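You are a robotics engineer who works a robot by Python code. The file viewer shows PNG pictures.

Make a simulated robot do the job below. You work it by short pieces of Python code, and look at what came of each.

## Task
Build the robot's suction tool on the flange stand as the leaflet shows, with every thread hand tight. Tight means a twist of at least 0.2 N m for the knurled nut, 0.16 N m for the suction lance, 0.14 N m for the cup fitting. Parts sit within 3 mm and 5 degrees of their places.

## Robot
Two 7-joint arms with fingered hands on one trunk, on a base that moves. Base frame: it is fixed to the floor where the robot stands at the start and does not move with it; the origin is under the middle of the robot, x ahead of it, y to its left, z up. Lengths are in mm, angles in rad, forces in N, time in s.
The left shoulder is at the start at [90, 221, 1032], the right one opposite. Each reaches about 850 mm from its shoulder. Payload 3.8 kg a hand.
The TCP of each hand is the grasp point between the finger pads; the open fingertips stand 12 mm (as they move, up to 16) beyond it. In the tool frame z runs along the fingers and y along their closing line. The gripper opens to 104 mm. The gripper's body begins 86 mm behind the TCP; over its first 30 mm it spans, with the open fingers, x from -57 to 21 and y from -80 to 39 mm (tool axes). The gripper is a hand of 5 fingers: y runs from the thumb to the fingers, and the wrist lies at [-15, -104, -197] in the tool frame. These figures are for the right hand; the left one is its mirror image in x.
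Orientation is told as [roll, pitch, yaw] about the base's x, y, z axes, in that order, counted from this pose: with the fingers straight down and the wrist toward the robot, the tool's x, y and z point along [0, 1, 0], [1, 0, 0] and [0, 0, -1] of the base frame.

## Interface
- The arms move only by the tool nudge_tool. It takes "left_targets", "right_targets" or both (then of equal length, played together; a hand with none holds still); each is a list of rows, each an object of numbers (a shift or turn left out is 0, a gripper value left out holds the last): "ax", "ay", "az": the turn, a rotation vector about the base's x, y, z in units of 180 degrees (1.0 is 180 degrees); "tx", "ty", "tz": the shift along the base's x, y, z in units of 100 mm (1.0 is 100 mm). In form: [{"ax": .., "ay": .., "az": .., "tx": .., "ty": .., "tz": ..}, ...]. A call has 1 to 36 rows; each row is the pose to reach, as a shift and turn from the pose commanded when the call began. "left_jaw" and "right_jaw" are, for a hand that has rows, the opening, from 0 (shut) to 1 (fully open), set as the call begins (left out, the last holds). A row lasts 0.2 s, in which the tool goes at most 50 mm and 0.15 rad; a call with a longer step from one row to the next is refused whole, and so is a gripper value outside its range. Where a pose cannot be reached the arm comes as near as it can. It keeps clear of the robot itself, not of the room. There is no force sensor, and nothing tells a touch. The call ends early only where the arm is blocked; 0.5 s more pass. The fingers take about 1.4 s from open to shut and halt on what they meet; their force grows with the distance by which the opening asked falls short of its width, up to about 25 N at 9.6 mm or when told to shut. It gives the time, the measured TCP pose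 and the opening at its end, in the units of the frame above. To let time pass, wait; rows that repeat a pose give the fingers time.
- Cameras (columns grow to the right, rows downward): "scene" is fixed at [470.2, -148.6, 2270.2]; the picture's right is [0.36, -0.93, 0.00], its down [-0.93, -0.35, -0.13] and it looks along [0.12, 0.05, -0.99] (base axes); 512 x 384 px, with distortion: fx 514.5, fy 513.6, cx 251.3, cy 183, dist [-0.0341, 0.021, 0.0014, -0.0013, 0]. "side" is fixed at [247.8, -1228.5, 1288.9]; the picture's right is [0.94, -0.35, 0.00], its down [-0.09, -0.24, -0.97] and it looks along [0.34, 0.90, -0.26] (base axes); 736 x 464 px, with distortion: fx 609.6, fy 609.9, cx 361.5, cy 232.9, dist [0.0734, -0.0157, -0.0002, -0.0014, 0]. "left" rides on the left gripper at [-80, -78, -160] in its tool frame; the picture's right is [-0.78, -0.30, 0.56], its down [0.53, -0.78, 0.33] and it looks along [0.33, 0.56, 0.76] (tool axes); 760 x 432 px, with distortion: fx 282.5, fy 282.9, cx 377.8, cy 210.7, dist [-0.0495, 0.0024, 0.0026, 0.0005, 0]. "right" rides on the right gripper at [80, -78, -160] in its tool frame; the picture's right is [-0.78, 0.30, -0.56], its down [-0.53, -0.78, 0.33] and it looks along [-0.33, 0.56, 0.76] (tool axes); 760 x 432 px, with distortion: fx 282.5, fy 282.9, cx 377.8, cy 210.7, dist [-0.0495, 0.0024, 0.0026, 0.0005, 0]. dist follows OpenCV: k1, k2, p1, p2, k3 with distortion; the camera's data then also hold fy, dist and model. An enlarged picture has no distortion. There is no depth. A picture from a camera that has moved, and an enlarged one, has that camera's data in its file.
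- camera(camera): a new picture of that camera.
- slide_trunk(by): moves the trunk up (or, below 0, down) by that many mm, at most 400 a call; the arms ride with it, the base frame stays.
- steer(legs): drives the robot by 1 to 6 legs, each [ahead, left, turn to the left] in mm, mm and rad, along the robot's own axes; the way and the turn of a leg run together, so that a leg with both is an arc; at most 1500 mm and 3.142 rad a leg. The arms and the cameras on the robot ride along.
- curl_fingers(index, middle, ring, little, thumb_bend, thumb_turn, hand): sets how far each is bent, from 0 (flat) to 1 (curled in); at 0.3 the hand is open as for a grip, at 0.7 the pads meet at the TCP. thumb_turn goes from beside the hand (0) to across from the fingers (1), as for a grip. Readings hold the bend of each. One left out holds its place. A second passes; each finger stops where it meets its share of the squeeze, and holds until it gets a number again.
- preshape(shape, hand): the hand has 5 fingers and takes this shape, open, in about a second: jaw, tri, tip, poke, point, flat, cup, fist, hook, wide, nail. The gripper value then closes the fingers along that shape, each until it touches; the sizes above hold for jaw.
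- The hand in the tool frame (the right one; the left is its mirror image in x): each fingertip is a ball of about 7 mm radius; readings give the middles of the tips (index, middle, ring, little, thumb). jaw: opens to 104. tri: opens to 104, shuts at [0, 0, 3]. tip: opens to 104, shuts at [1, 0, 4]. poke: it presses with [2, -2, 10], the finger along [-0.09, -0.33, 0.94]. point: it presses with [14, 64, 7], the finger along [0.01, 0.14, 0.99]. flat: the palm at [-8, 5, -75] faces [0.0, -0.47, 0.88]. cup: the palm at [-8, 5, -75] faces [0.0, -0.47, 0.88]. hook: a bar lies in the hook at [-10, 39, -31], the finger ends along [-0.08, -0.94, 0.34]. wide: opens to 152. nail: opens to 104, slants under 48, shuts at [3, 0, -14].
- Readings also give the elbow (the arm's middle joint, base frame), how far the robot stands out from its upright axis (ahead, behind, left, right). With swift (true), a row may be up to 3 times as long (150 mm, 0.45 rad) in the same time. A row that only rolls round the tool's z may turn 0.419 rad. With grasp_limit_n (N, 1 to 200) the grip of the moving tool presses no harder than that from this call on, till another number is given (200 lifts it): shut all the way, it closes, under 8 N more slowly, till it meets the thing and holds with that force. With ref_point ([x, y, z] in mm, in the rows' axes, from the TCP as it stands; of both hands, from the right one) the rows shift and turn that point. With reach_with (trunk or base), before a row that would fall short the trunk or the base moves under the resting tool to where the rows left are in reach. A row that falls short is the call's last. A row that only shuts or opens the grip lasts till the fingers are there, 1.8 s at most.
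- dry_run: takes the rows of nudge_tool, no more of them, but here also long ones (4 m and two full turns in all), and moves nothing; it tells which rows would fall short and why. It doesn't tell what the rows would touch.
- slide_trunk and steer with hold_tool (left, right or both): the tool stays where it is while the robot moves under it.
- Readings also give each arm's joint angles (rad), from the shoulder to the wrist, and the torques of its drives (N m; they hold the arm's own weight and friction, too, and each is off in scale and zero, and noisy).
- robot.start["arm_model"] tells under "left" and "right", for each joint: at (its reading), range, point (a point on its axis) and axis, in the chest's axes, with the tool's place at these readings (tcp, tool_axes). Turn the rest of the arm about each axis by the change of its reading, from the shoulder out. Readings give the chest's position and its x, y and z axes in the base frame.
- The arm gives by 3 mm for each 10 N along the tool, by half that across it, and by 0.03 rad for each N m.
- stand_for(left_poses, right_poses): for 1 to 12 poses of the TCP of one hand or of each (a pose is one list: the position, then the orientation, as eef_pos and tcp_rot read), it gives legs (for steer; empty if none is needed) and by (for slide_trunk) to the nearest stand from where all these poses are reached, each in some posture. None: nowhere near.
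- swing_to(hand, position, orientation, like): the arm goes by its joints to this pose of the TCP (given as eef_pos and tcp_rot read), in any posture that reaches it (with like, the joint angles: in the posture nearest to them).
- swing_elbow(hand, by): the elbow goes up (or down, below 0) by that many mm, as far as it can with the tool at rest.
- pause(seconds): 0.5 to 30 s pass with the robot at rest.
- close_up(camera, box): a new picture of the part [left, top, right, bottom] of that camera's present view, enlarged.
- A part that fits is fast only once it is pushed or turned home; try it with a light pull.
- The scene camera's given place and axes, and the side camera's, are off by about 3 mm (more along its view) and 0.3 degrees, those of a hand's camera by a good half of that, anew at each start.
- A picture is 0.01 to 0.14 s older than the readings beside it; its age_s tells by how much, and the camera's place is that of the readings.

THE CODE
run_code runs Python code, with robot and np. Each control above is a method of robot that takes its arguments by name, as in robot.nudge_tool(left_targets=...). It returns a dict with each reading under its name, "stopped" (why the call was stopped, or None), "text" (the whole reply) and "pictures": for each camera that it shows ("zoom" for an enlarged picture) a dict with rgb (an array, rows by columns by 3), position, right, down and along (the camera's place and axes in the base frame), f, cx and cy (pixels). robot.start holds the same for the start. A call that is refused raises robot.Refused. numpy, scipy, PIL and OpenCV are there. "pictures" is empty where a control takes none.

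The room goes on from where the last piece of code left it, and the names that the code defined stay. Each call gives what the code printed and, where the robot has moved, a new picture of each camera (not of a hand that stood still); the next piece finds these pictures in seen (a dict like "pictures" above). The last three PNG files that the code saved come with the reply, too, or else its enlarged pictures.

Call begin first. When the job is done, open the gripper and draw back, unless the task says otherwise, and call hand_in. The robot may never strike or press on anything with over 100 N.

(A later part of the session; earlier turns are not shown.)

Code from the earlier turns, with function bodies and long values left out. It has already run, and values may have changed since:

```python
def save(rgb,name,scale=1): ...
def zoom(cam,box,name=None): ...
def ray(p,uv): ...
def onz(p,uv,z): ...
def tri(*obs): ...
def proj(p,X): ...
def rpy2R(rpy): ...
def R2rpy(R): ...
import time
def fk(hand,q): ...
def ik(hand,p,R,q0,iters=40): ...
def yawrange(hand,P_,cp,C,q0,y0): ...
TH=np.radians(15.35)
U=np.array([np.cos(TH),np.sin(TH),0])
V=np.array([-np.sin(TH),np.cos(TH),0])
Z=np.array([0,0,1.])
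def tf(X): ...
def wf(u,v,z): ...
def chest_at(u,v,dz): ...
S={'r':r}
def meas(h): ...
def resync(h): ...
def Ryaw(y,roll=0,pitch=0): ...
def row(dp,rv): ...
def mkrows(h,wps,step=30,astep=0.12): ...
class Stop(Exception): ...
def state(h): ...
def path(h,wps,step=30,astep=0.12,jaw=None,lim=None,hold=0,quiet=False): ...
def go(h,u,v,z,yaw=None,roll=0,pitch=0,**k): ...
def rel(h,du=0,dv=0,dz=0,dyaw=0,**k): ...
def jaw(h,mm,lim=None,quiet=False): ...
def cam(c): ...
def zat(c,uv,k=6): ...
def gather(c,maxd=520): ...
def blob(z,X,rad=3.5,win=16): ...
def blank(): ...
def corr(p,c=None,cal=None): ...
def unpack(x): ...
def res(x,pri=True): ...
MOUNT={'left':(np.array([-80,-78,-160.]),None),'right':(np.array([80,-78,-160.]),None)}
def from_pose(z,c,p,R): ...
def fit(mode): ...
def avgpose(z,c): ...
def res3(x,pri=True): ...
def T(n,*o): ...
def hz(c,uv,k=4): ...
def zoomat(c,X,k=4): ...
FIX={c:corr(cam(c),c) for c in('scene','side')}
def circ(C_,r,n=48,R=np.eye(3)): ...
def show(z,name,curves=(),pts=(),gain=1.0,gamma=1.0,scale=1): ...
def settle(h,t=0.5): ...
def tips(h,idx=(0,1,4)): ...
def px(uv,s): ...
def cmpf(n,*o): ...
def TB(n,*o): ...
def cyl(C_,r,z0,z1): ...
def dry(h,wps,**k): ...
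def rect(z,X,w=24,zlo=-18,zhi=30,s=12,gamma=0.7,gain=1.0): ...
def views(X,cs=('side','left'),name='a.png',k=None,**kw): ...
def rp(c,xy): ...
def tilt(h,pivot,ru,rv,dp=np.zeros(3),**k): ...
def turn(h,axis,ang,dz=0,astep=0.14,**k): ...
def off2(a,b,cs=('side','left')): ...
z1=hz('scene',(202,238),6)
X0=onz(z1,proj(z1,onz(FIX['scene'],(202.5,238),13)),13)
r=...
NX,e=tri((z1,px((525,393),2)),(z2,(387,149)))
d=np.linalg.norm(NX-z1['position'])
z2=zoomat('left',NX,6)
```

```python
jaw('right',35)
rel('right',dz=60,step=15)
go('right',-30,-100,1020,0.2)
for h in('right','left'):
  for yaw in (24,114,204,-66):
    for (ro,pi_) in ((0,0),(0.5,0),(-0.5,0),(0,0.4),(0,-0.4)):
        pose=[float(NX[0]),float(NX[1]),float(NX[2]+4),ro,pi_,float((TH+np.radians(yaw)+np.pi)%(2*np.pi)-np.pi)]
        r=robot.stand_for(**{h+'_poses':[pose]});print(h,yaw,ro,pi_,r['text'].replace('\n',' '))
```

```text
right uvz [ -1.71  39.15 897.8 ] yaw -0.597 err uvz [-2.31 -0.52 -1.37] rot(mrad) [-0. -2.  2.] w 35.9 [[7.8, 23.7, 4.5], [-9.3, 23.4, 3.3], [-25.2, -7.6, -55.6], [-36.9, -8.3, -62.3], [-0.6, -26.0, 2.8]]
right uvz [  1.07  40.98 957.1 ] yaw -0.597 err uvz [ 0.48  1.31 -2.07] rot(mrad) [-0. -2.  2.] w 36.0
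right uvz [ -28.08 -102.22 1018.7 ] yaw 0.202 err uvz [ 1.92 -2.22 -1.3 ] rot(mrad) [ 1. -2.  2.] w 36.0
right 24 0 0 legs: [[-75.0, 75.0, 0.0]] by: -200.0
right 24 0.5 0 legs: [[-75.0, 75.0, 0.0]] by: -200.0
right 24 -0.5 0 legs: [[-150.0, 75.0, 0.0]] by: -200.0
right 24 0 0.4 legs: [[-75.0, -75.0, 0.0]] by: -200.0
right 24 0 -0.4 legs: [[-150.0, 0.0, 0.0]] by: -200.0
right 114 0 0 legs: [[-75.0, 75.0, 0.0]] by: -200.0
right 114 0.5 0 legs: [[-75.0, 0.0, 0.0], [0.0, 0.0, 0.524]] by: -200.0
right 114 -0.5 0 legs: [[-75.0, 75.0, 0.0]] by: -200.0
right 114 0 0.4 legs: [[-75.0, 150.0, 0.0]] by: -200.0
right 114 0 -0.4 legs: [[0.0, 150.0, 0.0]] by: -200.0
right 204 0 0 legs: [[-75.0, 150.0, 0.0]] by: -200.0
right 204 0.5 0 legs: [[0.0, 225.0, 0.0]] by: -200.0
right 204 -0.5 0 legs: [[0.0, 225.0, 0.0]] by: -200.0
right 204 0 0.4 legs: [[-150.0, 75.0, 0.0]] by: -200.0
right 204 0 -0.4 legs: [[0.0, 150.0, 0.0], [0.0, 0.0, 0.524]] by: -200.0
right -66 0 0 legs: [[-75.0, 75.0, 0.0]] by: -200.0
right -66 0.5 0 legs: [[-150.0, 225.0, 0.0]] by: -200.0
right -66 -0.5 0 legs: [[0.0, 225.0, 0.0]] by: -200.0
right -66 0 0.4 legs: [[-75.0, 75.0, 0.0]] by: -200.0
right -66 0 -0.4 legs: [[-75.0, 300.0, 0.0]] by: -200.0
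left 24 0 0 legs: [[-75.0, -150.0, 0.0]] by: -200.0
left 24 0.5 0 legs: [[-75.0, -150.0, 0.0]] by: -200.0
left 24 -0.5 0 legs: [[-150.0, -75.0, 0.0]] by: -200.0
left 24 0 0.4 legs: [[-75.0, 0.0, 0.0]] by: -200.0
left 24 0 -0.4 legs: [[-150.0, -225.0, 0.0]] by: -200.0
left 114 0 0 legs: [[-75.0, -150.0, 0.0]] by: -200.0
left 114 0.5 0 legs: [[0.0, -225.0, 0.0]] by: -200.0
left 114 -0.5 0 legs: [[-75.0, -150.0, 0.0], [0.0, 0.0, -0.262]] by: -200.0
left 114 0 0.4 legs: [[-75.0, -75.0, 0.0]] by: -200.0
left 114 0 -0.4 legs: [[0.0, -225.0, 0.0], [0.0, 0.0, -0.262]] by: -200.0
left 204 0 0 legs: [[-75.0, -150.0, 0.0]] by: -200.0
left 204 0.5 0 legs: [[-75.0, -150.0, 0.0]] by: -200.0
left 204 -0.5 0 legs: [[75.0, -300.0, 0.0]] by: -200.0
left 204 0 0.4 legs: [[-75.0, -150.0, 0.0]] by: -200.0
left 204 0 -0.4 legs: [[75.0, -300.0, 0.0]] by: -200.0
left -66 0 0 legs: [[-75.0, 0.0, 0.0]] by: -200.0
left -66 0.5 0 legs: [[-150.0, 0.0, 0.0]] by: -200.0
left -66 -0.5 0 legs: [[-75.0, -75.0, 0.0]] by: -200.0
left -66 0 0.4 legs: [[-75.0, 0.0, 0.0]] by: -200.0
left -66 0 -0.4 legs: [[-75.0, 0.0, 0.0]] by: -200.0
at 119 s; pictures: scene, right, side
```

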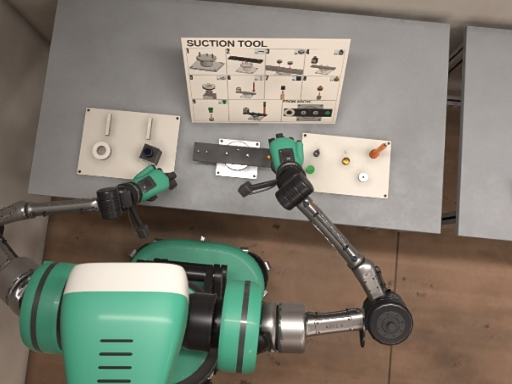

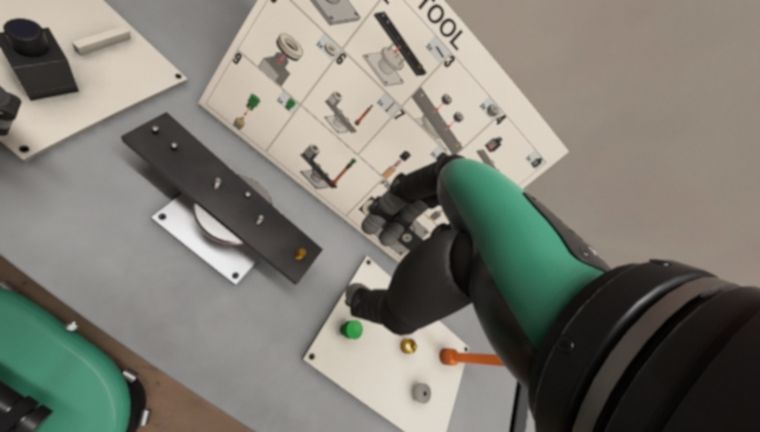

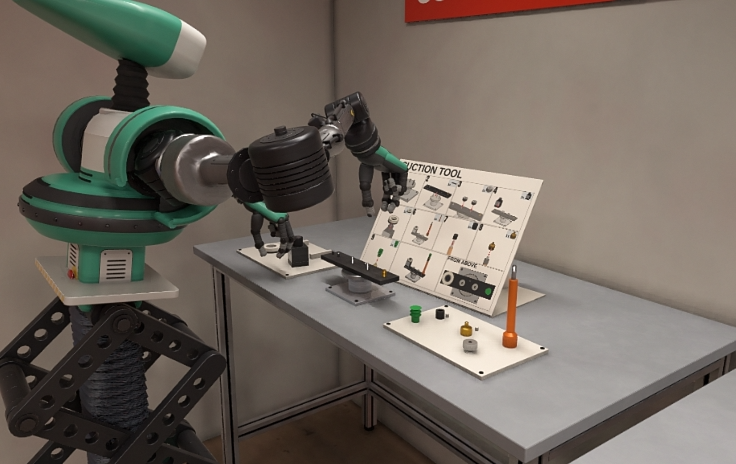

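```python
def reach0(h,p,R):
    r=robot.stand_for(**{h+'_poses':[[float(a) for a in list(p)+list(R2rpy(R))]]})
    return r['legs'],r['by']
t0=time.time()
for h,yaw in (('left',-66),('left',204),('right',114),('right',204),('left',24)):
    for d in [(0,0,4),(0,0,20),(0,0,40),(0,0,70),(0,0,120),(20,0,4),(40,0,4),(60,0,4),(80,0,4)]:
        print(h,yaw,d,reach0(h,NX+d[0]*U+d[2]*Z,Ryaw(np.radians(yaw))))
print(time.time()-t0)
```

```text
left -66 (0, 0, 4) ([[-75.0, 0.0, 0.0]], -200.0)
left -66 (0, 0, 20) ([], -200.0)
left -66 (0, 0, 40) ([], -200.0)
left -66 (0, 0, 70) ([[0.0, -75.0, 0.0]], -100.0)
left -66 (0, 0, 120) ([], -100.0)
left -66 (20, 0, 4) ([[-75.0, 0.0, 0.0]], -200.0)
left -66 (40, 0, 4) ([[-75.0, 0.0, 0.0]], -200.0)
left -66 (60, 0, 4) ([[0.0, 75.0, 0.0]], -200.0)
left -66 (80, 0, 4) ([], -200.0)
left 204 (0, 0, 4) ([[-75.0, -150.0, 0.0]], -200.0)
left 204 (0, 0, 20) ([], -200.0)
left 204 (0, 0, 40) ([], -200.0)
left 204 (0, 0, 70) ([], -200.0)
left 204 (0, 0, 120) ([], -200.0)
left 204 (20, 0, 4) ([[-75.0, -75.0, 0.0], [0.0, 0.0, -0.262]], -200.0)
left 204 (40, 0, 4) ([[-75.0, -75.0, 0.0], [0.0, 0.0, -0.262]], -200.0)
left 204 (60, 0, 4) ([[0.0, -150.0, 0.0]], -200.0)
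left 204 (80, 0, 4) ([[0.0, 0.0, -0.262]], -200.0)
right 114 (0, 0, 4) ([[-75.0, 75.0, 0.0]], -200.0)
right 114 (0, 0, 20) ([], -200.0)
right 114 (0, 0, 40) ([], -200.0)
right 114 (0, 0, 70) ([], -200.0)
right 114 (0, 0, 120) ([], -100.0)
right 114 (20, 0, 4) ([[-75.0, 0.0, 0.0]], -200.0)
right 114 (40, 0, 4) ([[-75.0, 75.0, 0.0]], -200.0)
right 114 (60, 0, 4) ([[0.0, 150.0, 0.0]], -200.0)
right 114 (80, 0, 4) ([], -200.0)
right 204 (0, 0, 4) ([[-75.0, 150.0, 0.0]], -200.0)
right 204 (0, 0, 20) ([[0.0, 75.0, 0.0]], -200.0)
right 204 (0, 0, 40) ([[0.0, 75.0, 0.0]], -200.0)
right 204 (0, 0, 70) ([[-75.0, 75.0, 0.0]], -200.0)
right 204 (0, 0, 120) ([[-75.0, 75.0, 0.0]], -200.0)
right 204 (20, 0, 4) ([[-75.0, 75.0, 0.0], [0.0, 0.0, 0.262]], -200.0)
right 204 (40, 0, 4) ([[0.0, 150.0, 0.0]], -200.0)
right 204 (60, 0, 4) ([[0.0, 150.0, 0.0]], -200.0)
right 204 (80, 0, 4) ([[0.0, 75.0, 0.0], [0.0, 0.0, 0.262]], -200.0)
left 24 (0, 0, 4) ([[-75.0, -150.0, 0.0]], -200.0)
left 24 (0, 0, 20) ([[-75.0, -75.0, 0.0]], -200.0)
left 24 (0, 0, 40) ([[-150.0, 0.0, 0.0]], -200.0)
left 24 (0, 0, 70) ([[-150.0, 0.0, 0.0]], -200.0)
left 24 (0, 0, 120) ([[-75.0, -150.0, 0.0]], -100.0)
left 24 (20, 0, 4) ([[-75.0, -75.0, 0.0]], -200.0)
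left 24 (40, 0, 4) ([[-75.0, -75.0, 0.0]], -200.0)
left 24 (60, 0, 4) ([[-75.0, -75.0, 0.0]], -200.0)
left 24 (80, 0, 4) ([[0.0, -75.0, 0.0]], -200.0)
12.894680500030518
at 119 s; pictures: scene, side
```

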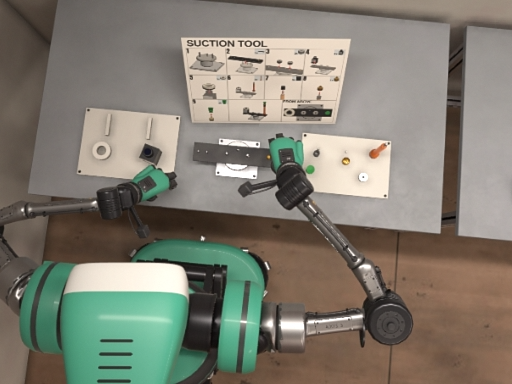

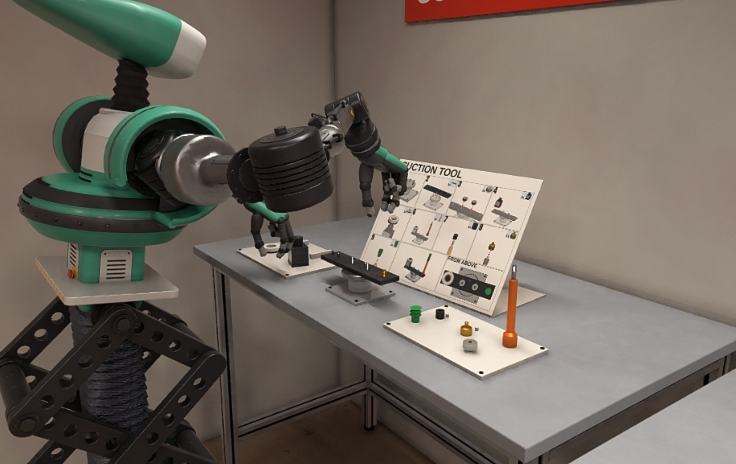

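```python
for h,yaw in (('left',-66),('left',204),('right',114)):
    for dz in (6,8,10,12,14,16,18):
        print(h,yaw,dz,reach0(h,NX+dz*Z,Ryaw(np.radians(yaw))))
```

```text
left -66 6 ([[-75.0, 0.0, 0.0]], -200.0)
left -66 8 ([[-75.0, 0.0, 0.0]], -200.0)
left -66 10 ([], -200.0)
left -66 12 ([], -200.0)
left -66 14 ([], -200.0)
left -66 16 ([], -200.0)
left -66 18 ([], -200.0)
left 204 6 ([[-75.0, -150.0, 0.0]], -200.0)
left 204 8 ([[-75.0, -150.0, 0.0]], -200.0)
left 204 10 ([], -200.0)
left 204 12 ([], -200.0)
left 204 14 ([], -200.0)
left 204 16 ([], -200.0)
left 204 18 ([], -200.0)
right 114 6 ([[-75.0, 75.0, 0.0]], -200.0)
right 114 8 ([[-75.0, 0.0, 0.0]], -200.0)
right 114 10 ([], -200.0)
right 114 12 ([], -200.0)
right 114 14 ([], -200.0)
right 114 16 ([], -200.0)
right 114 18 ([], -200.0)
at 119 s; pictures: scene, side
```

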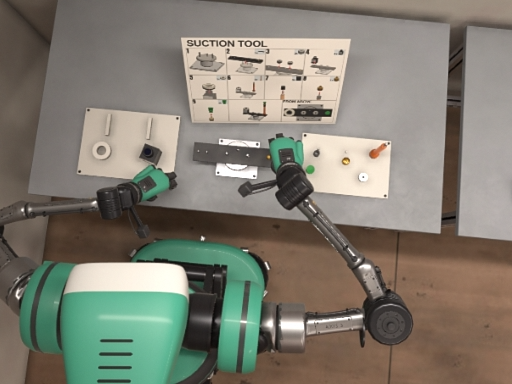

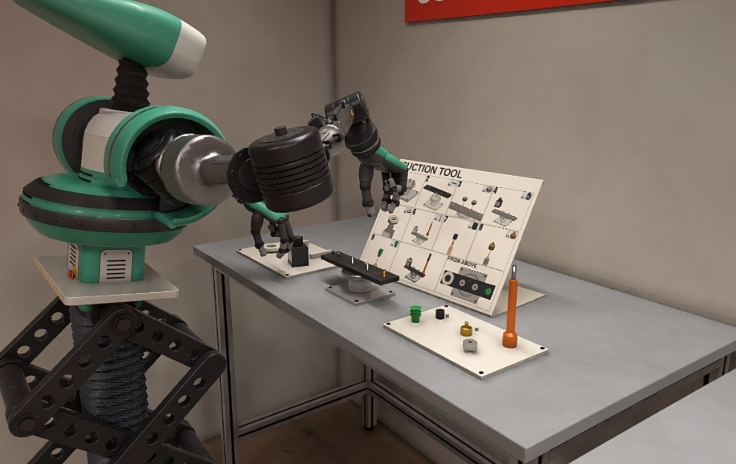

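```python
go('right',-90,-300,1100,0.2)
go('right',-90,-300,1230,0.2)
wp=[(wf(-125,300,910),Ryaw(-0.8)),(wf(-130,480,910),Ryaw(-1.0)),(wf(-255,510,880),Ryaw(-1.2))]
dry('left',wp)
dry('left',wp+[(wf(-270,490,700),Ryaw(-1.3)),(wf(-270,420,520),Ryaw(-1.5))],step=45)
print(tf(S['r']['chest position']),tf(S['r']['left_elbow']))
```

```text
right uvz [ -91.03 -300.94 1098.9 ] yaw 0.198 err uvz [-1.03 -0.94 -1.1 ] rot(mrad) [ 0.  0. -2.] w 36.0
right uvz [ -91.58 -301.83 1228.3 ] yaw 0.198 err uvz [-1.58 -1.83 -1.7 ] rot(mrad) [-0.  1. -2.] w 36.0
left hand would fall short: row 2, 3, 4, 5, 6 (row 2: joint 4 at its end (1 is at the shoulder); short by 19.0 mm and 0.0 rad; another posture of the arm reaches the last pose; with reach_with the robot looks for a place from which the rows are in reach)
left fingertips at the last pose, as now bent (base frame): [[324.0, 384.0, 876.0], [337.0, 394.0, 876.0], [334.0, 425.0, 935.0], [342.0, 432.0, 941.0], [306.0, 421.0, 877.0]]
left hand would fall short: row 2, 3, 4, 5 (row 2: joint 4 at its end (1 is at the shoulder); short by 37.0 mm and 0.0 rad; another posture of the arm reaches the last pose; with reach_with the robot looks for a place from which the rows are in reach)
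left fingertips at the last pose, as now bent (base frame): [[326.0, 292.0, 516.0], [343.0, 298.0, 516.0], [349.0, 329.0, 575.0], [359.0, 333.0, 581.0], [320.0, 334.0, 517.0]]
[-459.28  150.44 1134.5 ] [-260.86  602.03 1040.9 ]
at 123 s; pictures: scene, right, side
```

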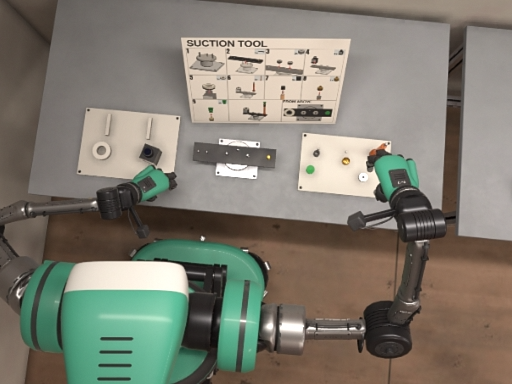

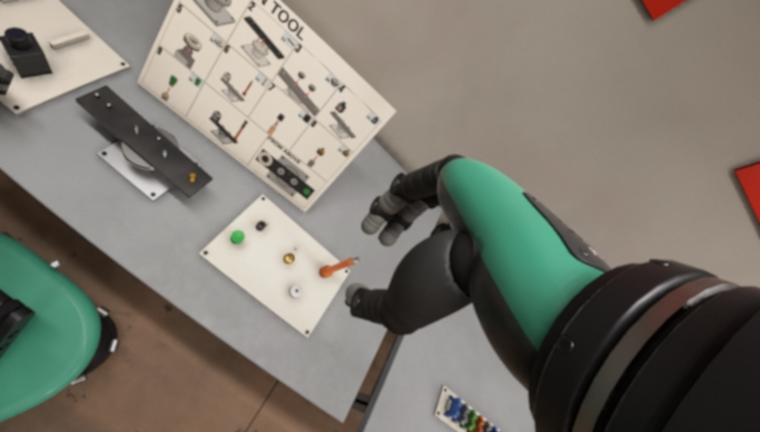

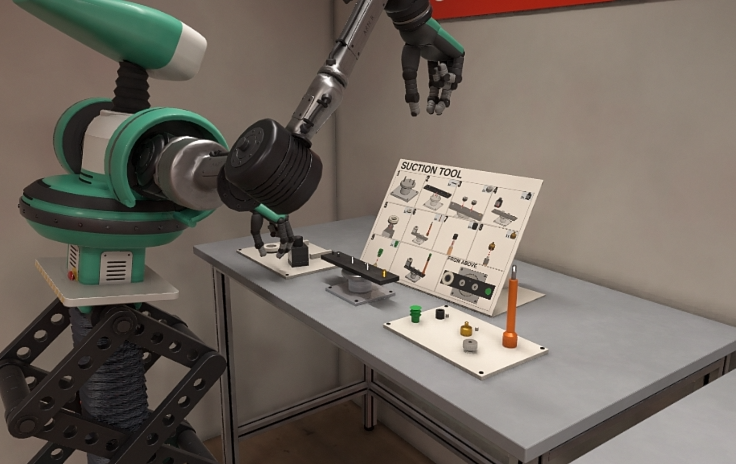

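```python
wp=[(wf(-90,220,930),Ryaw(-0.9)),(wf(-70,320,930),Ryaw(-1.0)),(wf(-130,490,910),Ryaw(-1.1)),(wf(-260,520,880),Ryaw(-1.2))]
r=robot.dry_run(left_targets=mkrows('left',wp));print(r['text'])
if 'every row' in r['text']:
    path('left',wp[:3],step=25);print(tf(S['r']['left_elbow']),S['r']['left_joint angles'])
    path('left',wp[3:],step=20);print(tf(S['r']['left_elbow']),S['r']['left_joint angles'],S['r']['stands out'])
```

```text
every row is in reach
left fingertips at the last pose, as now bent (base frame): [[316.0, 392.0, 876.0], [330.0, 402.0, 876.0], [326.0, 433.0, 935.0], [335.0, 441.0, 941.0], [298.0, 430.0, 877.0]]
left uvz [-128.31  489.53  910.7 ] yaw -1.101 err uvz [ 1.69 -0.47  0.7 ] rot(mrad) [-5. -5. -1.] w 24.6
[-480.24  654.68 1176.2 ] [1.208, 1.923, -1.21, 2.189, 2.203, -0.955, -1.049]
left uvz [-260.46  518.85  880.6 ] yaw -1.199 err uvz [-0.46 -1.15  0.6 ] rot(mrad) [-5. -6.  1.] w 24.6
[-583.45  597.56 1209.8 ] [1.274, 2.353, -1.52, 2.372, 2.327, -0.998, -1.538] [450.0, 361.0, 533.0, 566.0]
at 128 s; pictures: scene, left, side
```

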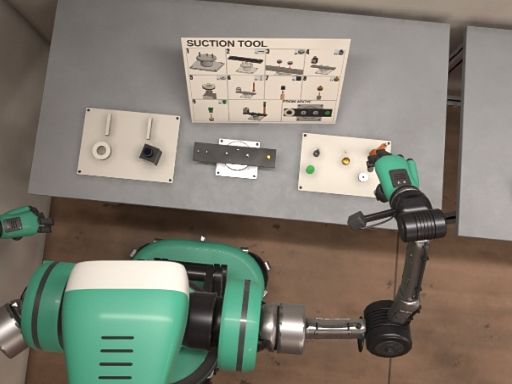

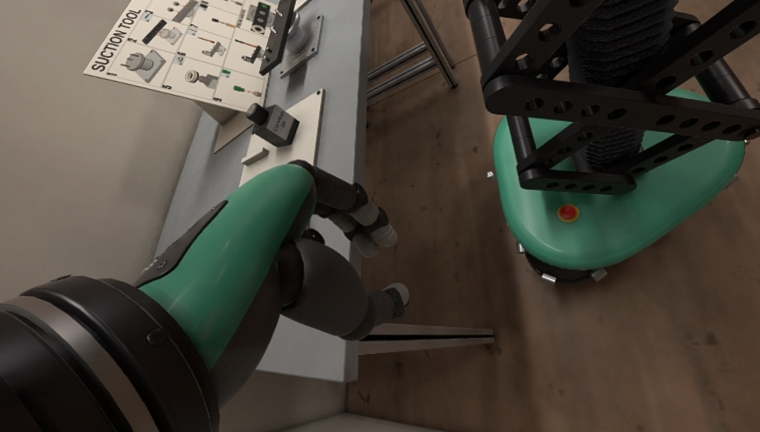

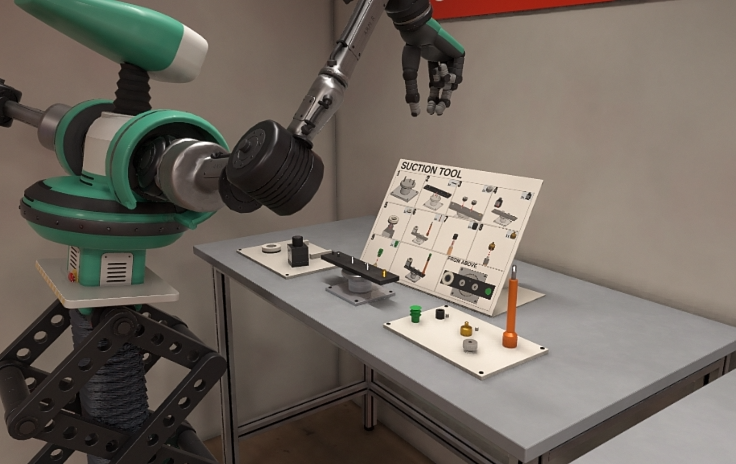

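```python
zA=zoomat('left',NX,6);show(zA,'a.png',pts=[NX],gamma=0.7)
wp=[(wf(-280,500,700),Ryaw(-1.3)),(wf(-280,470,580),Ryaw(-1.4))]
r=robot.dry_run(left_targets=mkrows('left',wp));print(r['text'])
if 'every row' in r['text']:
    path('left',wp,step=20,hold=1);print(tf(S['r']['left_elbow']),S['r']['left_joint angles'],S['r']['stands out'])
    zB=zoomat('left',NX,6);show(zB,'b.png',pts=[NX],gamma=0.7)
```

```text
every row is in reach
left fingertips at the last pose, as now bent (base frame): [[306.0, 338.0, 576.0], [321.0, 345.0, 576.0], [324.0, 376.0, 635.0], [334.0, 382.0, 641.0], [296.0, 378.0, 577.0]]
left uvz [-277.48  468.57  580.1 ] yaw -1.400 err uvz [ 2.52 -1.43  0.1 ] rot(mrad) [-2. -1.  0.] w 24.6
[-385.7   657.97 1079.8 ] [1.049, 1.452, -2.115, 1.819, 2.716, -0.337, -2.342] [450.0, 361.0, 571.0, 566.0]
at 132 s; pictures: scene, left, side, a.png, b.png
```

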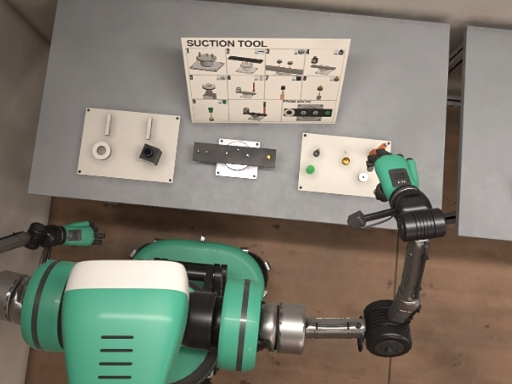

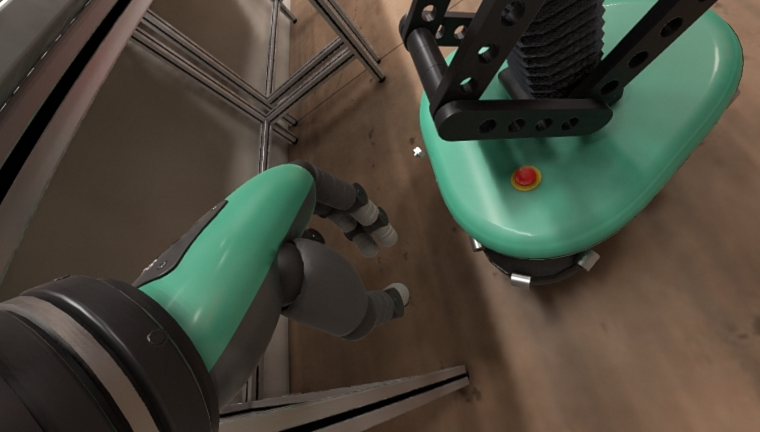

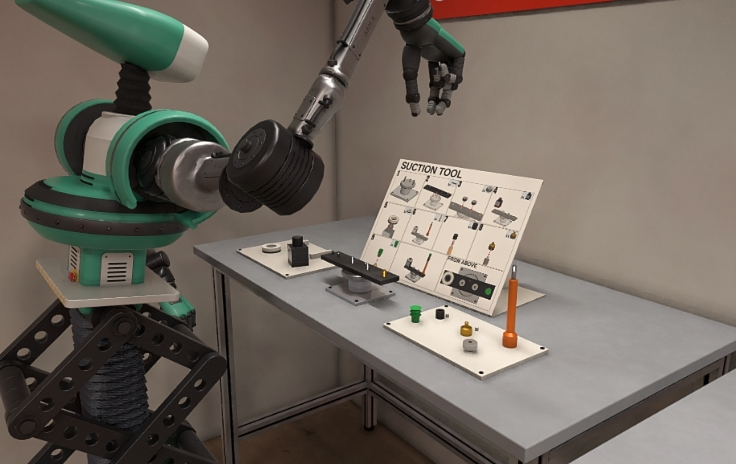

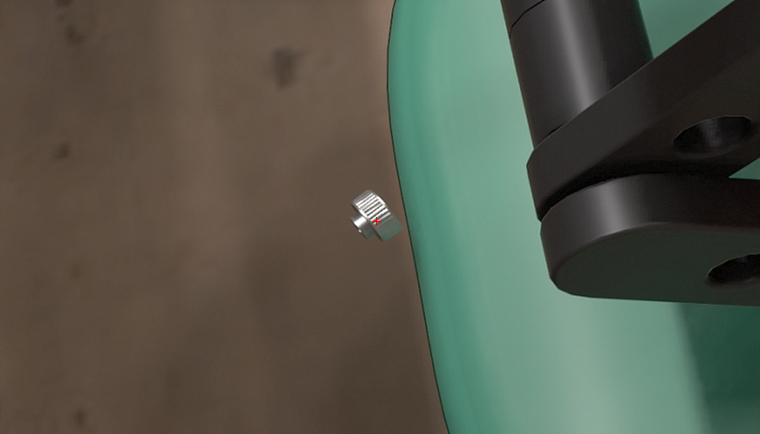

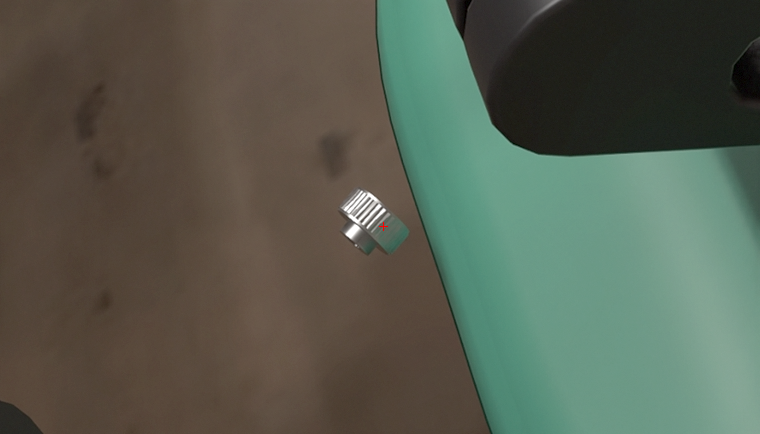

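```python
NX,e=tri((z1,px((525,395),2)),(zA,(376,215)),(zB,(374.5,221.5)));print(tf(NX),e)
def nutmodel(C_,yaw,pitch=0):
    a=np.cos(pitch)*(np.cos(yaw)*U+np.sin(yaw)*V)+np.sin(pitch)*Z
    x=np.cross(Z,a);x/=np.linalg.norm(x);R=np.array([x,np.cross(a,x),a]).T
    return [circ(C_-5.4*a,13,R=R),circ(C_+5.4*a,13,R=R),circ(C_+10.5*a,7,R=R)]
show(zB,'a.png',nutmodel(NX,np.radians(24)),gamma=0.7,scale=1.5)
show(z1,'b.png',nutmodel(NX,np.radians(24)),scale=2)
go('left',-280,450,640,-1.4)
go('right',-90,-300,1150,0.2)
r=robot.slide_trunk(by=-100,hold_tool='both');S['r']=r;print(r['text'])
print(tf(r['left_elbow']),tf(r['right_elbow']),state('left'),state('right'))
```

```text
[-236.33  135.77  271.19] [0.93, 0.87, 1.78]
left uvz [-277.    449.15  639.9 ] yaw -1.402 err uvz [ 3.   -0.85 -0.1 ] rot(mrad) [-2. -1. -2.] w 24.6
right uvz [ -89.96 -300.82 1148.5 ] yaw 0.198 err uvz [ 0.04 -0.82 -1.5 ] rot(mrad) [-0.  1. -2.] w 36.0
clock: 137.2
left_eef_pos: [311.4, 338.4, 641.7]
left_tcp_rot: [0.001, -0.002, -1.134]
left_grip_width: 24.6
left_shape: tri
left_bend: [0.6, 0.6, 0.95, 0.96, 0.6, 1.0]
left_fingertips: [[-7.9, 20.1, 3.8], [9.0, 20.4, 4.8], [24.7, -7.1, -55.5], [35.6, -7.9, -61.2], [0.3, -21.0, 3.1]]
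left_joint angles: [1.121, 2.093, -1.798, 2.433, 2.128, -0.541, -1.778]
left_joint torques: [-0.71, 5.9, 2.43, 2.07, 0.35, -0.02, 0.17]
left_elbow: [78.0, 470.9, 1093.7]
right_eef_pos: [690.8, -333.5, 1148.8]
right_tcp_rot: [-0.002, 0.001, 0.466]
right_grip_width: 36.0
right_shape: tri
right_bend: [0.57, 0.57, 0.95, 0.96, 0.56, 1.0]
right_fingertips: [[7.8, 24.2, 3.9], [-9.5, 25.4, 3.9], [-25.2, -7.6, -55.6], [-37.0, -9.4, -61.7], [-0.6, -26.0, 2.8]]
right_joint angles: [-0.271, 1.653, 1.635, 1.649, 1.761, -1.958, 0.063]
right_joint torques: [5.04, 9.37, 4.62, -0.31, -0.02, 0.76, -0.01]
right_elbow: [452.0, -456.7, 1059.6]
trunk travel left (down, up): [-110.0, 346.0]
robot x, y, heading: [194.9, -1.1, 0.265]
stands out: [450.0, 361.0, 554.0, 564.0]
chest position: [254.9, 15.2, 1027.5]
chest axes: [[0.9184, 0.2514, -0.3055], [-0.264, 0.9645, 0.0001], [0.2946, 0.0805, 0.9522]]
[-468.14  636.84 1093.7 ] [-353.03 -356.67 1059.6 ] left uvz [-278.14  447.28  641.7 ] yaw -1.402 err uvz [ 1.86 -2.72  1.7 ] rot(mrad) [-2. -1. -2.] w 24.6 right uvz [ -90.13 -301.08 1148.8 ] yaw 0.198 err uvz [-0.13 -1.08 -1.2 ] rot(mrad) [-2.  1. -2.] w 36.0
at 137 s; pictures: scene, right, left, side, a.png, b.png
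```

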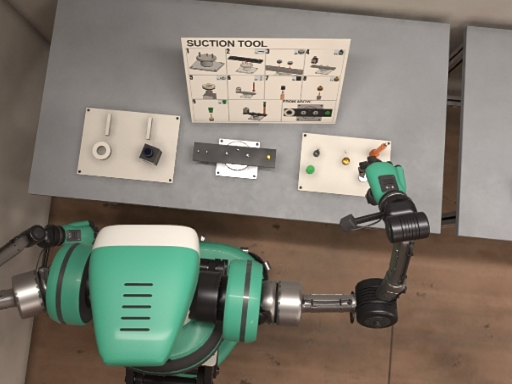

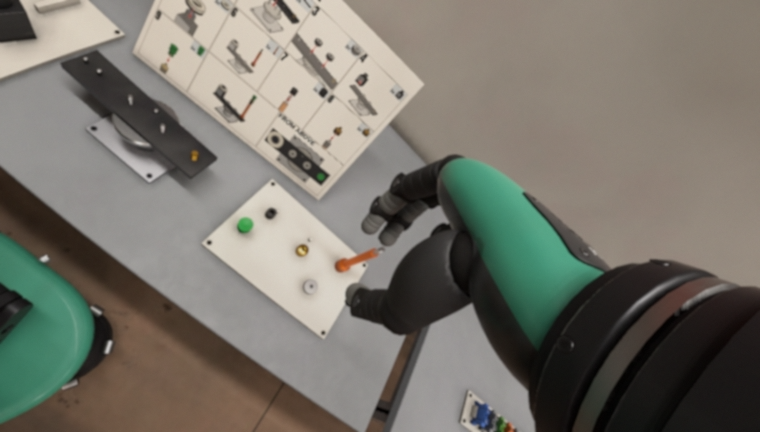

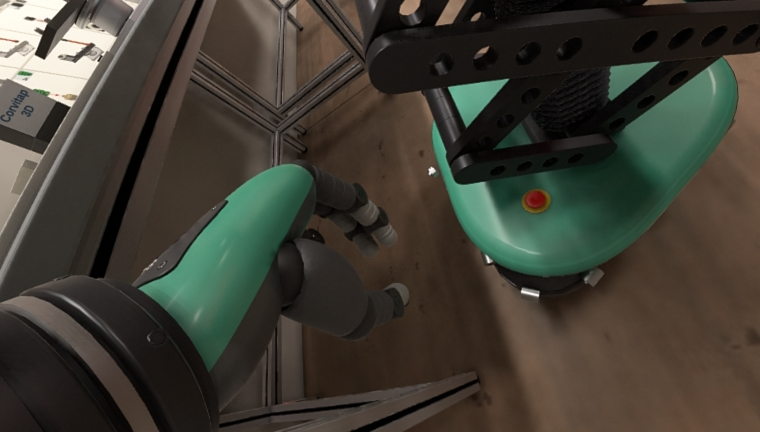

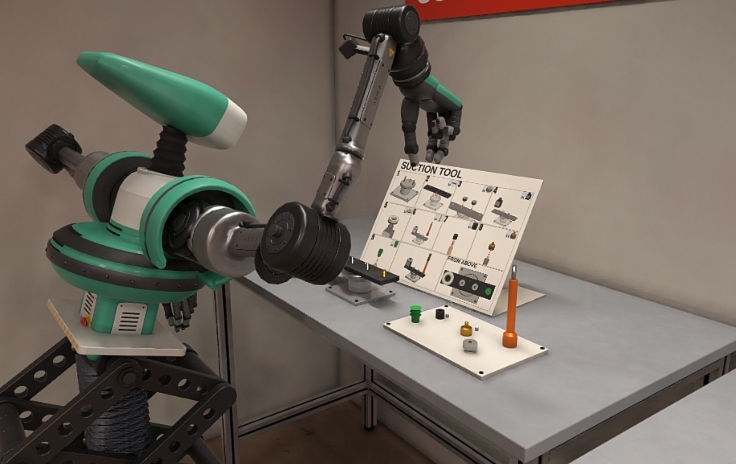

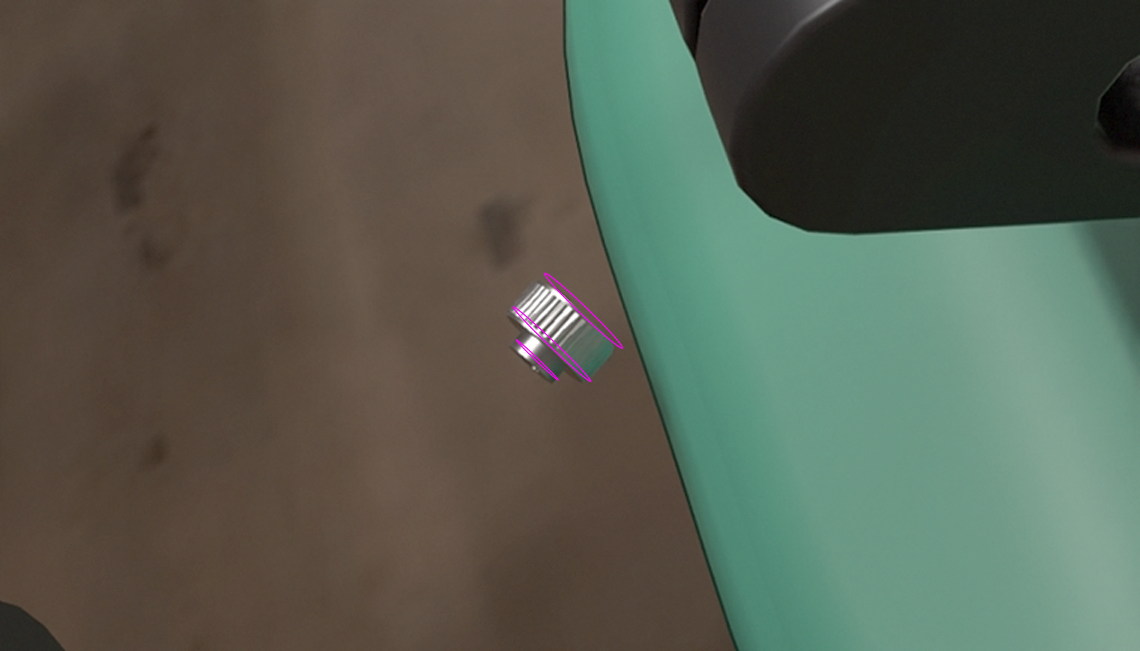

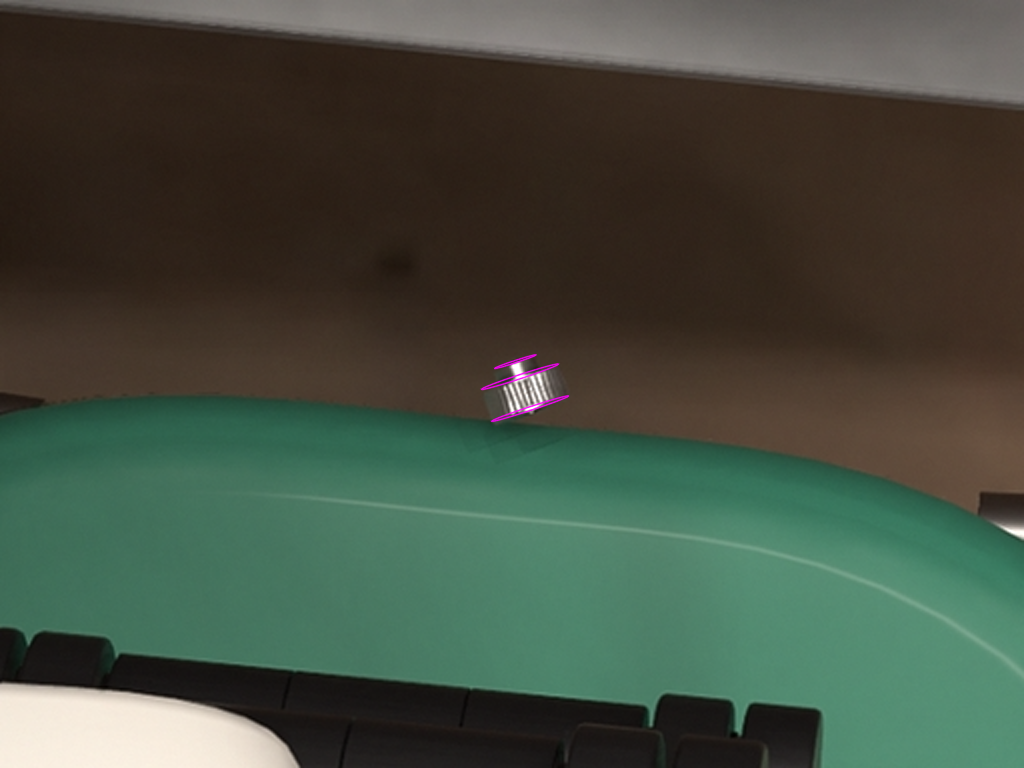

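```python
def boxd(t,lo,hi): return np.linalg.norm(np.maximum(0,np.maximum(np.array(lo)-t,t-np.array(hi))))
def armpts(h,q=None,st=None):
    st=st or S['r'];q=st[h+'_joint angles'] if q is None else q
    C=np.array(st['chest axes']).T;cp=np.array(st['chest position'])
    p,R,pts=fk(h,q);W=lambda x:tf(C@x+cp)
    return W(pts[1][0]),W(pts[3][0]),W(pts[5][0]),W(p),W(p+R@MOUNT[h][0])
def clear(h,q=None):
    sh,el,wr,tc,ca=armpts(h,q);out={}
    for n,a,b,rad in(('upper',sh,el,55),('elbow',el,el,75),('fore',el,wr,40),('wrist',wr,wr,55),('hand',wr,tc,50),('cam',ca,ca,30)):
        out[n]=int(min(min(boxd(a+(b-a)*s,(-163,-620,735),(600,590,800)),boxd(a+(b-a)*s,(-145,520,0),(-95,580,800)),840-(a+(b-a)*s)[1]) for s in np.linspace(0,1,12))-rad)
    return f"sh {sh.round()} el {el.round()} wr {wr.round()} {out}"
print(clear('left'))
go('right',-90,-300,1070,0.2)
go('left',-280,440,520,-1.5,step=20);print(clear('left'),S['r']['left_joint angles'])
r=robot.slide_trunk(by=-75,hold_tool='both');S['r']=r;print(r['stopped'],r['trunk travel left (down, up)'],r['stands out'],state('left'),state('right'))
print(clear('left'),S['r']['left_joint angles']);print(clear('right'))
```

```text
sh [-380.  372. 1016.] el [-472.  639. 1094.] wr [-281.  555.  839.] {'upper': 145, 'elbow': 125, 'fore': 84, 'wrist': 69, 'hand': 66, 'cam': 177}
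right uvz [ -90.42 -302.87 1069.5 ] yaw 0.198 err uvz [-0.42 -2.87 -0.5 ] rot(mrad) [-2.  1. -2.] w 36.0
left uvz [-277.89  437.98  520.  ] yaw -1.503 err uvz [ 2.11 -2.02  0.  ] rot(mrad) [ 2. -1. -3.] w 24.6
sh [-380.  372. 1016.] el [-384.  665. 1002.] wr [-271.  544.  718.] {'upper': 119, 'elbow': 99, 'fore': 69, 'wrist': 54, 'hand': 59, 'cam': 178} [1.094, 1.641, -1.99, 2.101, 2.183, -0.33, -1.953]
None [-60.0, 397.0] [450.0, 361.0, 574.0, 568.0] left uvz [-277.96  438.11  520.7 ] yaw -1.503 err uvz [ 2.04 -1.89  0.7 ] rot(mrad) [-5. -3. -3.] w 24.6 right uvz [ -89.92 -302.18 1069.8 ] yaw 0.198 err uvz [ 0.08 -2.18 -0.2 ] rot(mrad) [-2. -0. -2.] w 36.0
sh [-356.  371.  953.] el [-408.  657.  996.] wr [-271.  544.  718.] {'upper': 128, 'elbow': 108, 'fore': 69, 'wrist': 54, 'hand': 59, 'cam': 177} [1.134, 1.895, -1.897, 2.32, 2.098, -0.412, -1.906]
sh [-357.  -71.  953.] el [-344. -363.  977.] wr [-191. -338. 1268.] {'upper': 191, 'elbow': 178, 'fore': 213, 'wrist': 413, 'hand': 220, 'cam': 400}
at 142 s; pictures: scene, right, left, side
```

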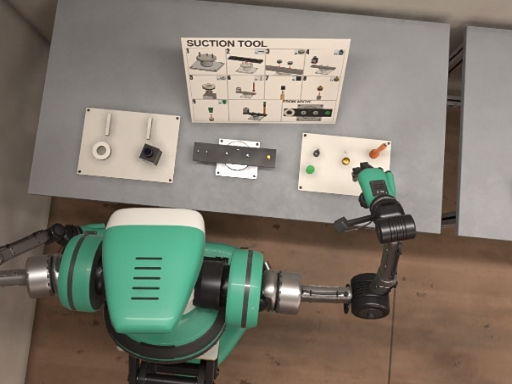

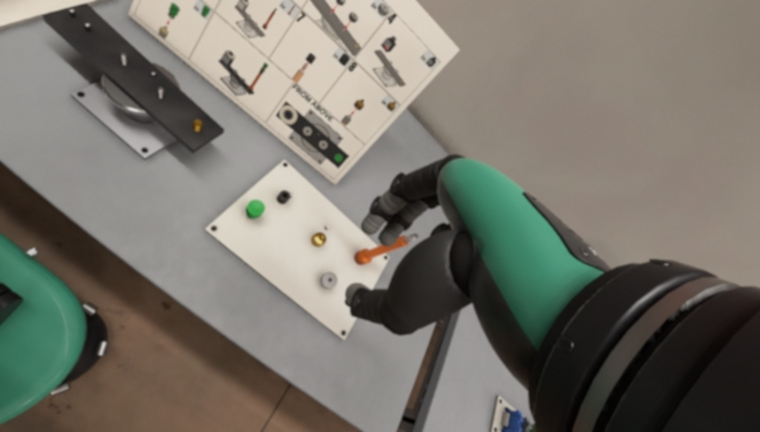

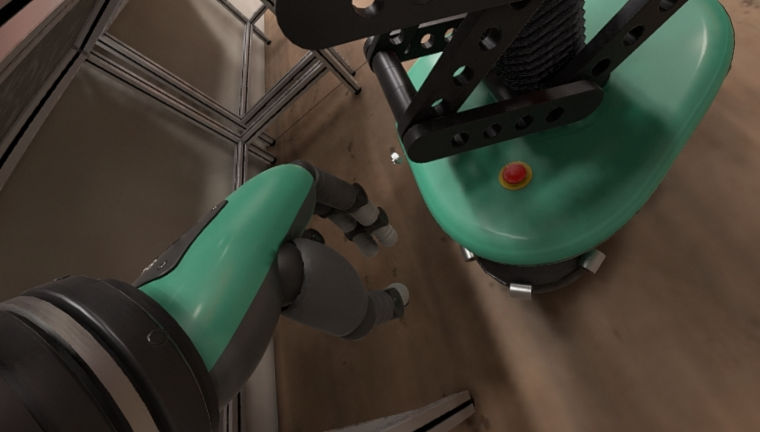

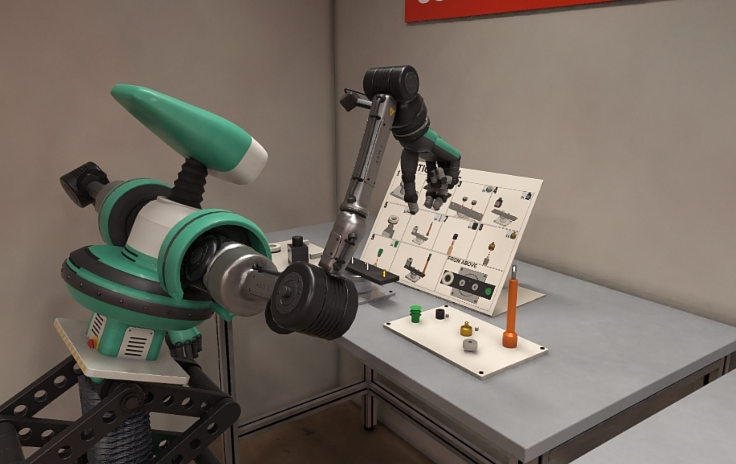

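```python
def creep(h,wps,minc=25,step=20):
    for w in wps:
        wp=[(wf(*w[:3]),Ryaw(*w[3:]))]
        r=robot.dry_run(**{h+'_targets':mkrows(h,wp,step=step)})
        if 'every row' not in r['text']: print(w,r['text']);return False
        path(h,wp,step=step);c=clear(h);print('   ',c,S['r'][h+'_joint angles'])
        if min(eval(c[c.index('{'):]).values())<minc: print('too close');return False
    return True
creep('left',[(-270,420,450,-1.6),(-250,390,400,-1.8),(-225,340,375,-1.95),(-200,290,360,-2.1)])
zA=zoomat('left',NX,4);show(zA,'a.png',nutmodel(NX,np.radians(24)),gamma=0.7)
```

```text
left uvz [-266.88  419.92  450.2 ] yaw -1.599 err uvz [ 3.12 -0.08  0.2 ] rot(mrad) [-6.  1.  1.] w 24.6
    sh [-356.  371.  953.] el [-349.  664.  929.] wr [-249.  524.  647.] {'upper': 121, 'elbow': 101, 'fore': 63, 'wrist': 48, 'hand': 53, 'cam': 170} [1.093, 1.588, -1.92, 2.114, 2.054, -0.328, -1.892]
left uvz [-247.24  389.85  398.7 ] yaw -1.796 err uvz [ 2.76 -0.15 -1.3 ] rot(mrad) [-9. -2.  4.] w 24.6
    sh [-356.  372.  952.] el [-301.  649.  870.] wr [-210.  489.  597.] {'upper': 110, 'elbow': 90, 'fore': 31, 'wrist': 16, 'hand': 21, 'cam': 137} [1.091, 1.325, -1.901, 1.936, 1.902, -0.391, -1.808]
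too close
at 144 s; pictures: scene, left, side, a.png
```

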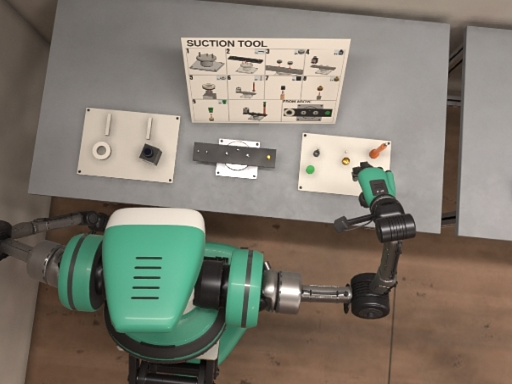

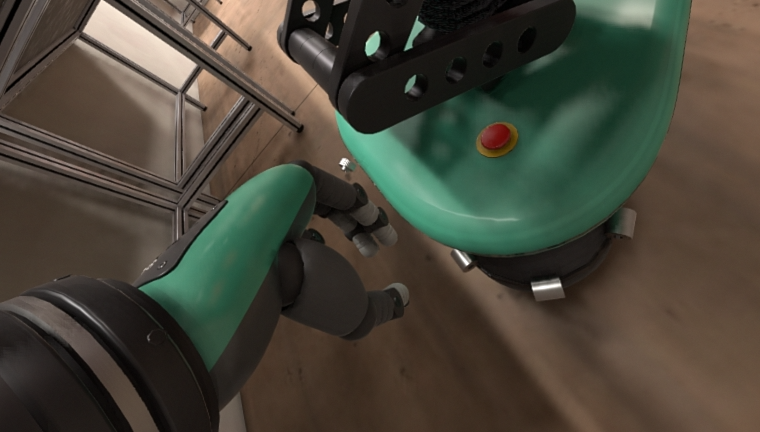

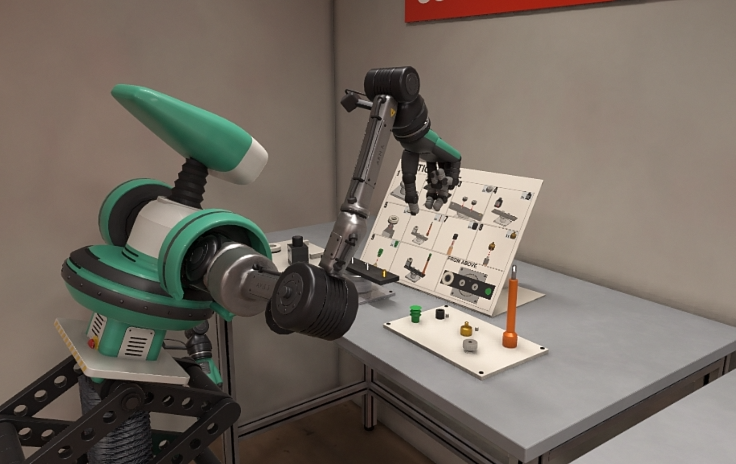

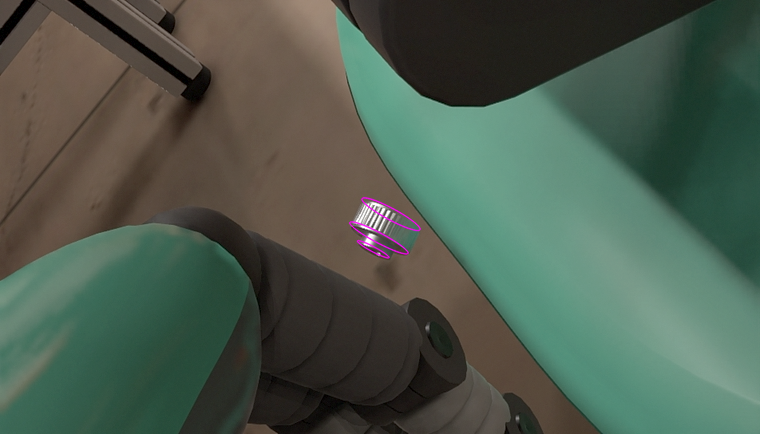

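```python
r=robot.swing_elbow(hand='left',by=-50);S['r']=r;print(r['stopped'],clear('left'),r['left_joint angles'],state('left'))
creep('left',[(-240,345,385,-1.8),(-215,310,370,-1.9)])
```

```text
None sh [-355.  371.  951.] el [-395.  634.  827.] wr [-209.  488.  598.] {'upper': 150, 'elbow': 130, 'fore': 30, 'wrist': 15, 'hand': 20, 'cam': 135} [-0.105, 1.168, -0.518, 1.943, 1.536, -0.744, -1.714] left uvz [-247.54  390.25  399.  ] yaw -1.806 err uvz [ 2.46  0.25 -1.  ] rot(mrad) [-8. -0. -6.] w 24.6
left uvz [-237.62  341.79  385.1 ] yaw -1.806 err uvz [ 2.38 -3.21  0.1 ] rot(mrad) [-5. -1. -6.] w 24.6
    sh [-355.  371.  951.] el [-397.  609.  785.] wr [-198.  442.  583.] {'upper': 168, 'elbow': 155, 'fore': 54, 'wrist': 39, 'hand': 44, 'cam': 142} [0.016, 1.009, -0.611, 1.915, 1.342, -0.806, -1.574]
left uvz [-211.89  309.32  371.  ] yaw -1.901 err uvz [ 3.11 -0.68  1.  ] rot(mrad) [-5. -0. -1.] w 24.6
    sh [-355.  371.  951.] el [-379.  580.  746.] wr [-164.  404.  569.] {'upper': 153, 'elbow': 141, 'fore': 62, 'wrist': 63, 'hand': 68, 'cam': 131} [0.178, 0.857, -0.696, 1.82, 1.251, -0.942, -1.578]
at 148 s; pictures: scene, left, side
```

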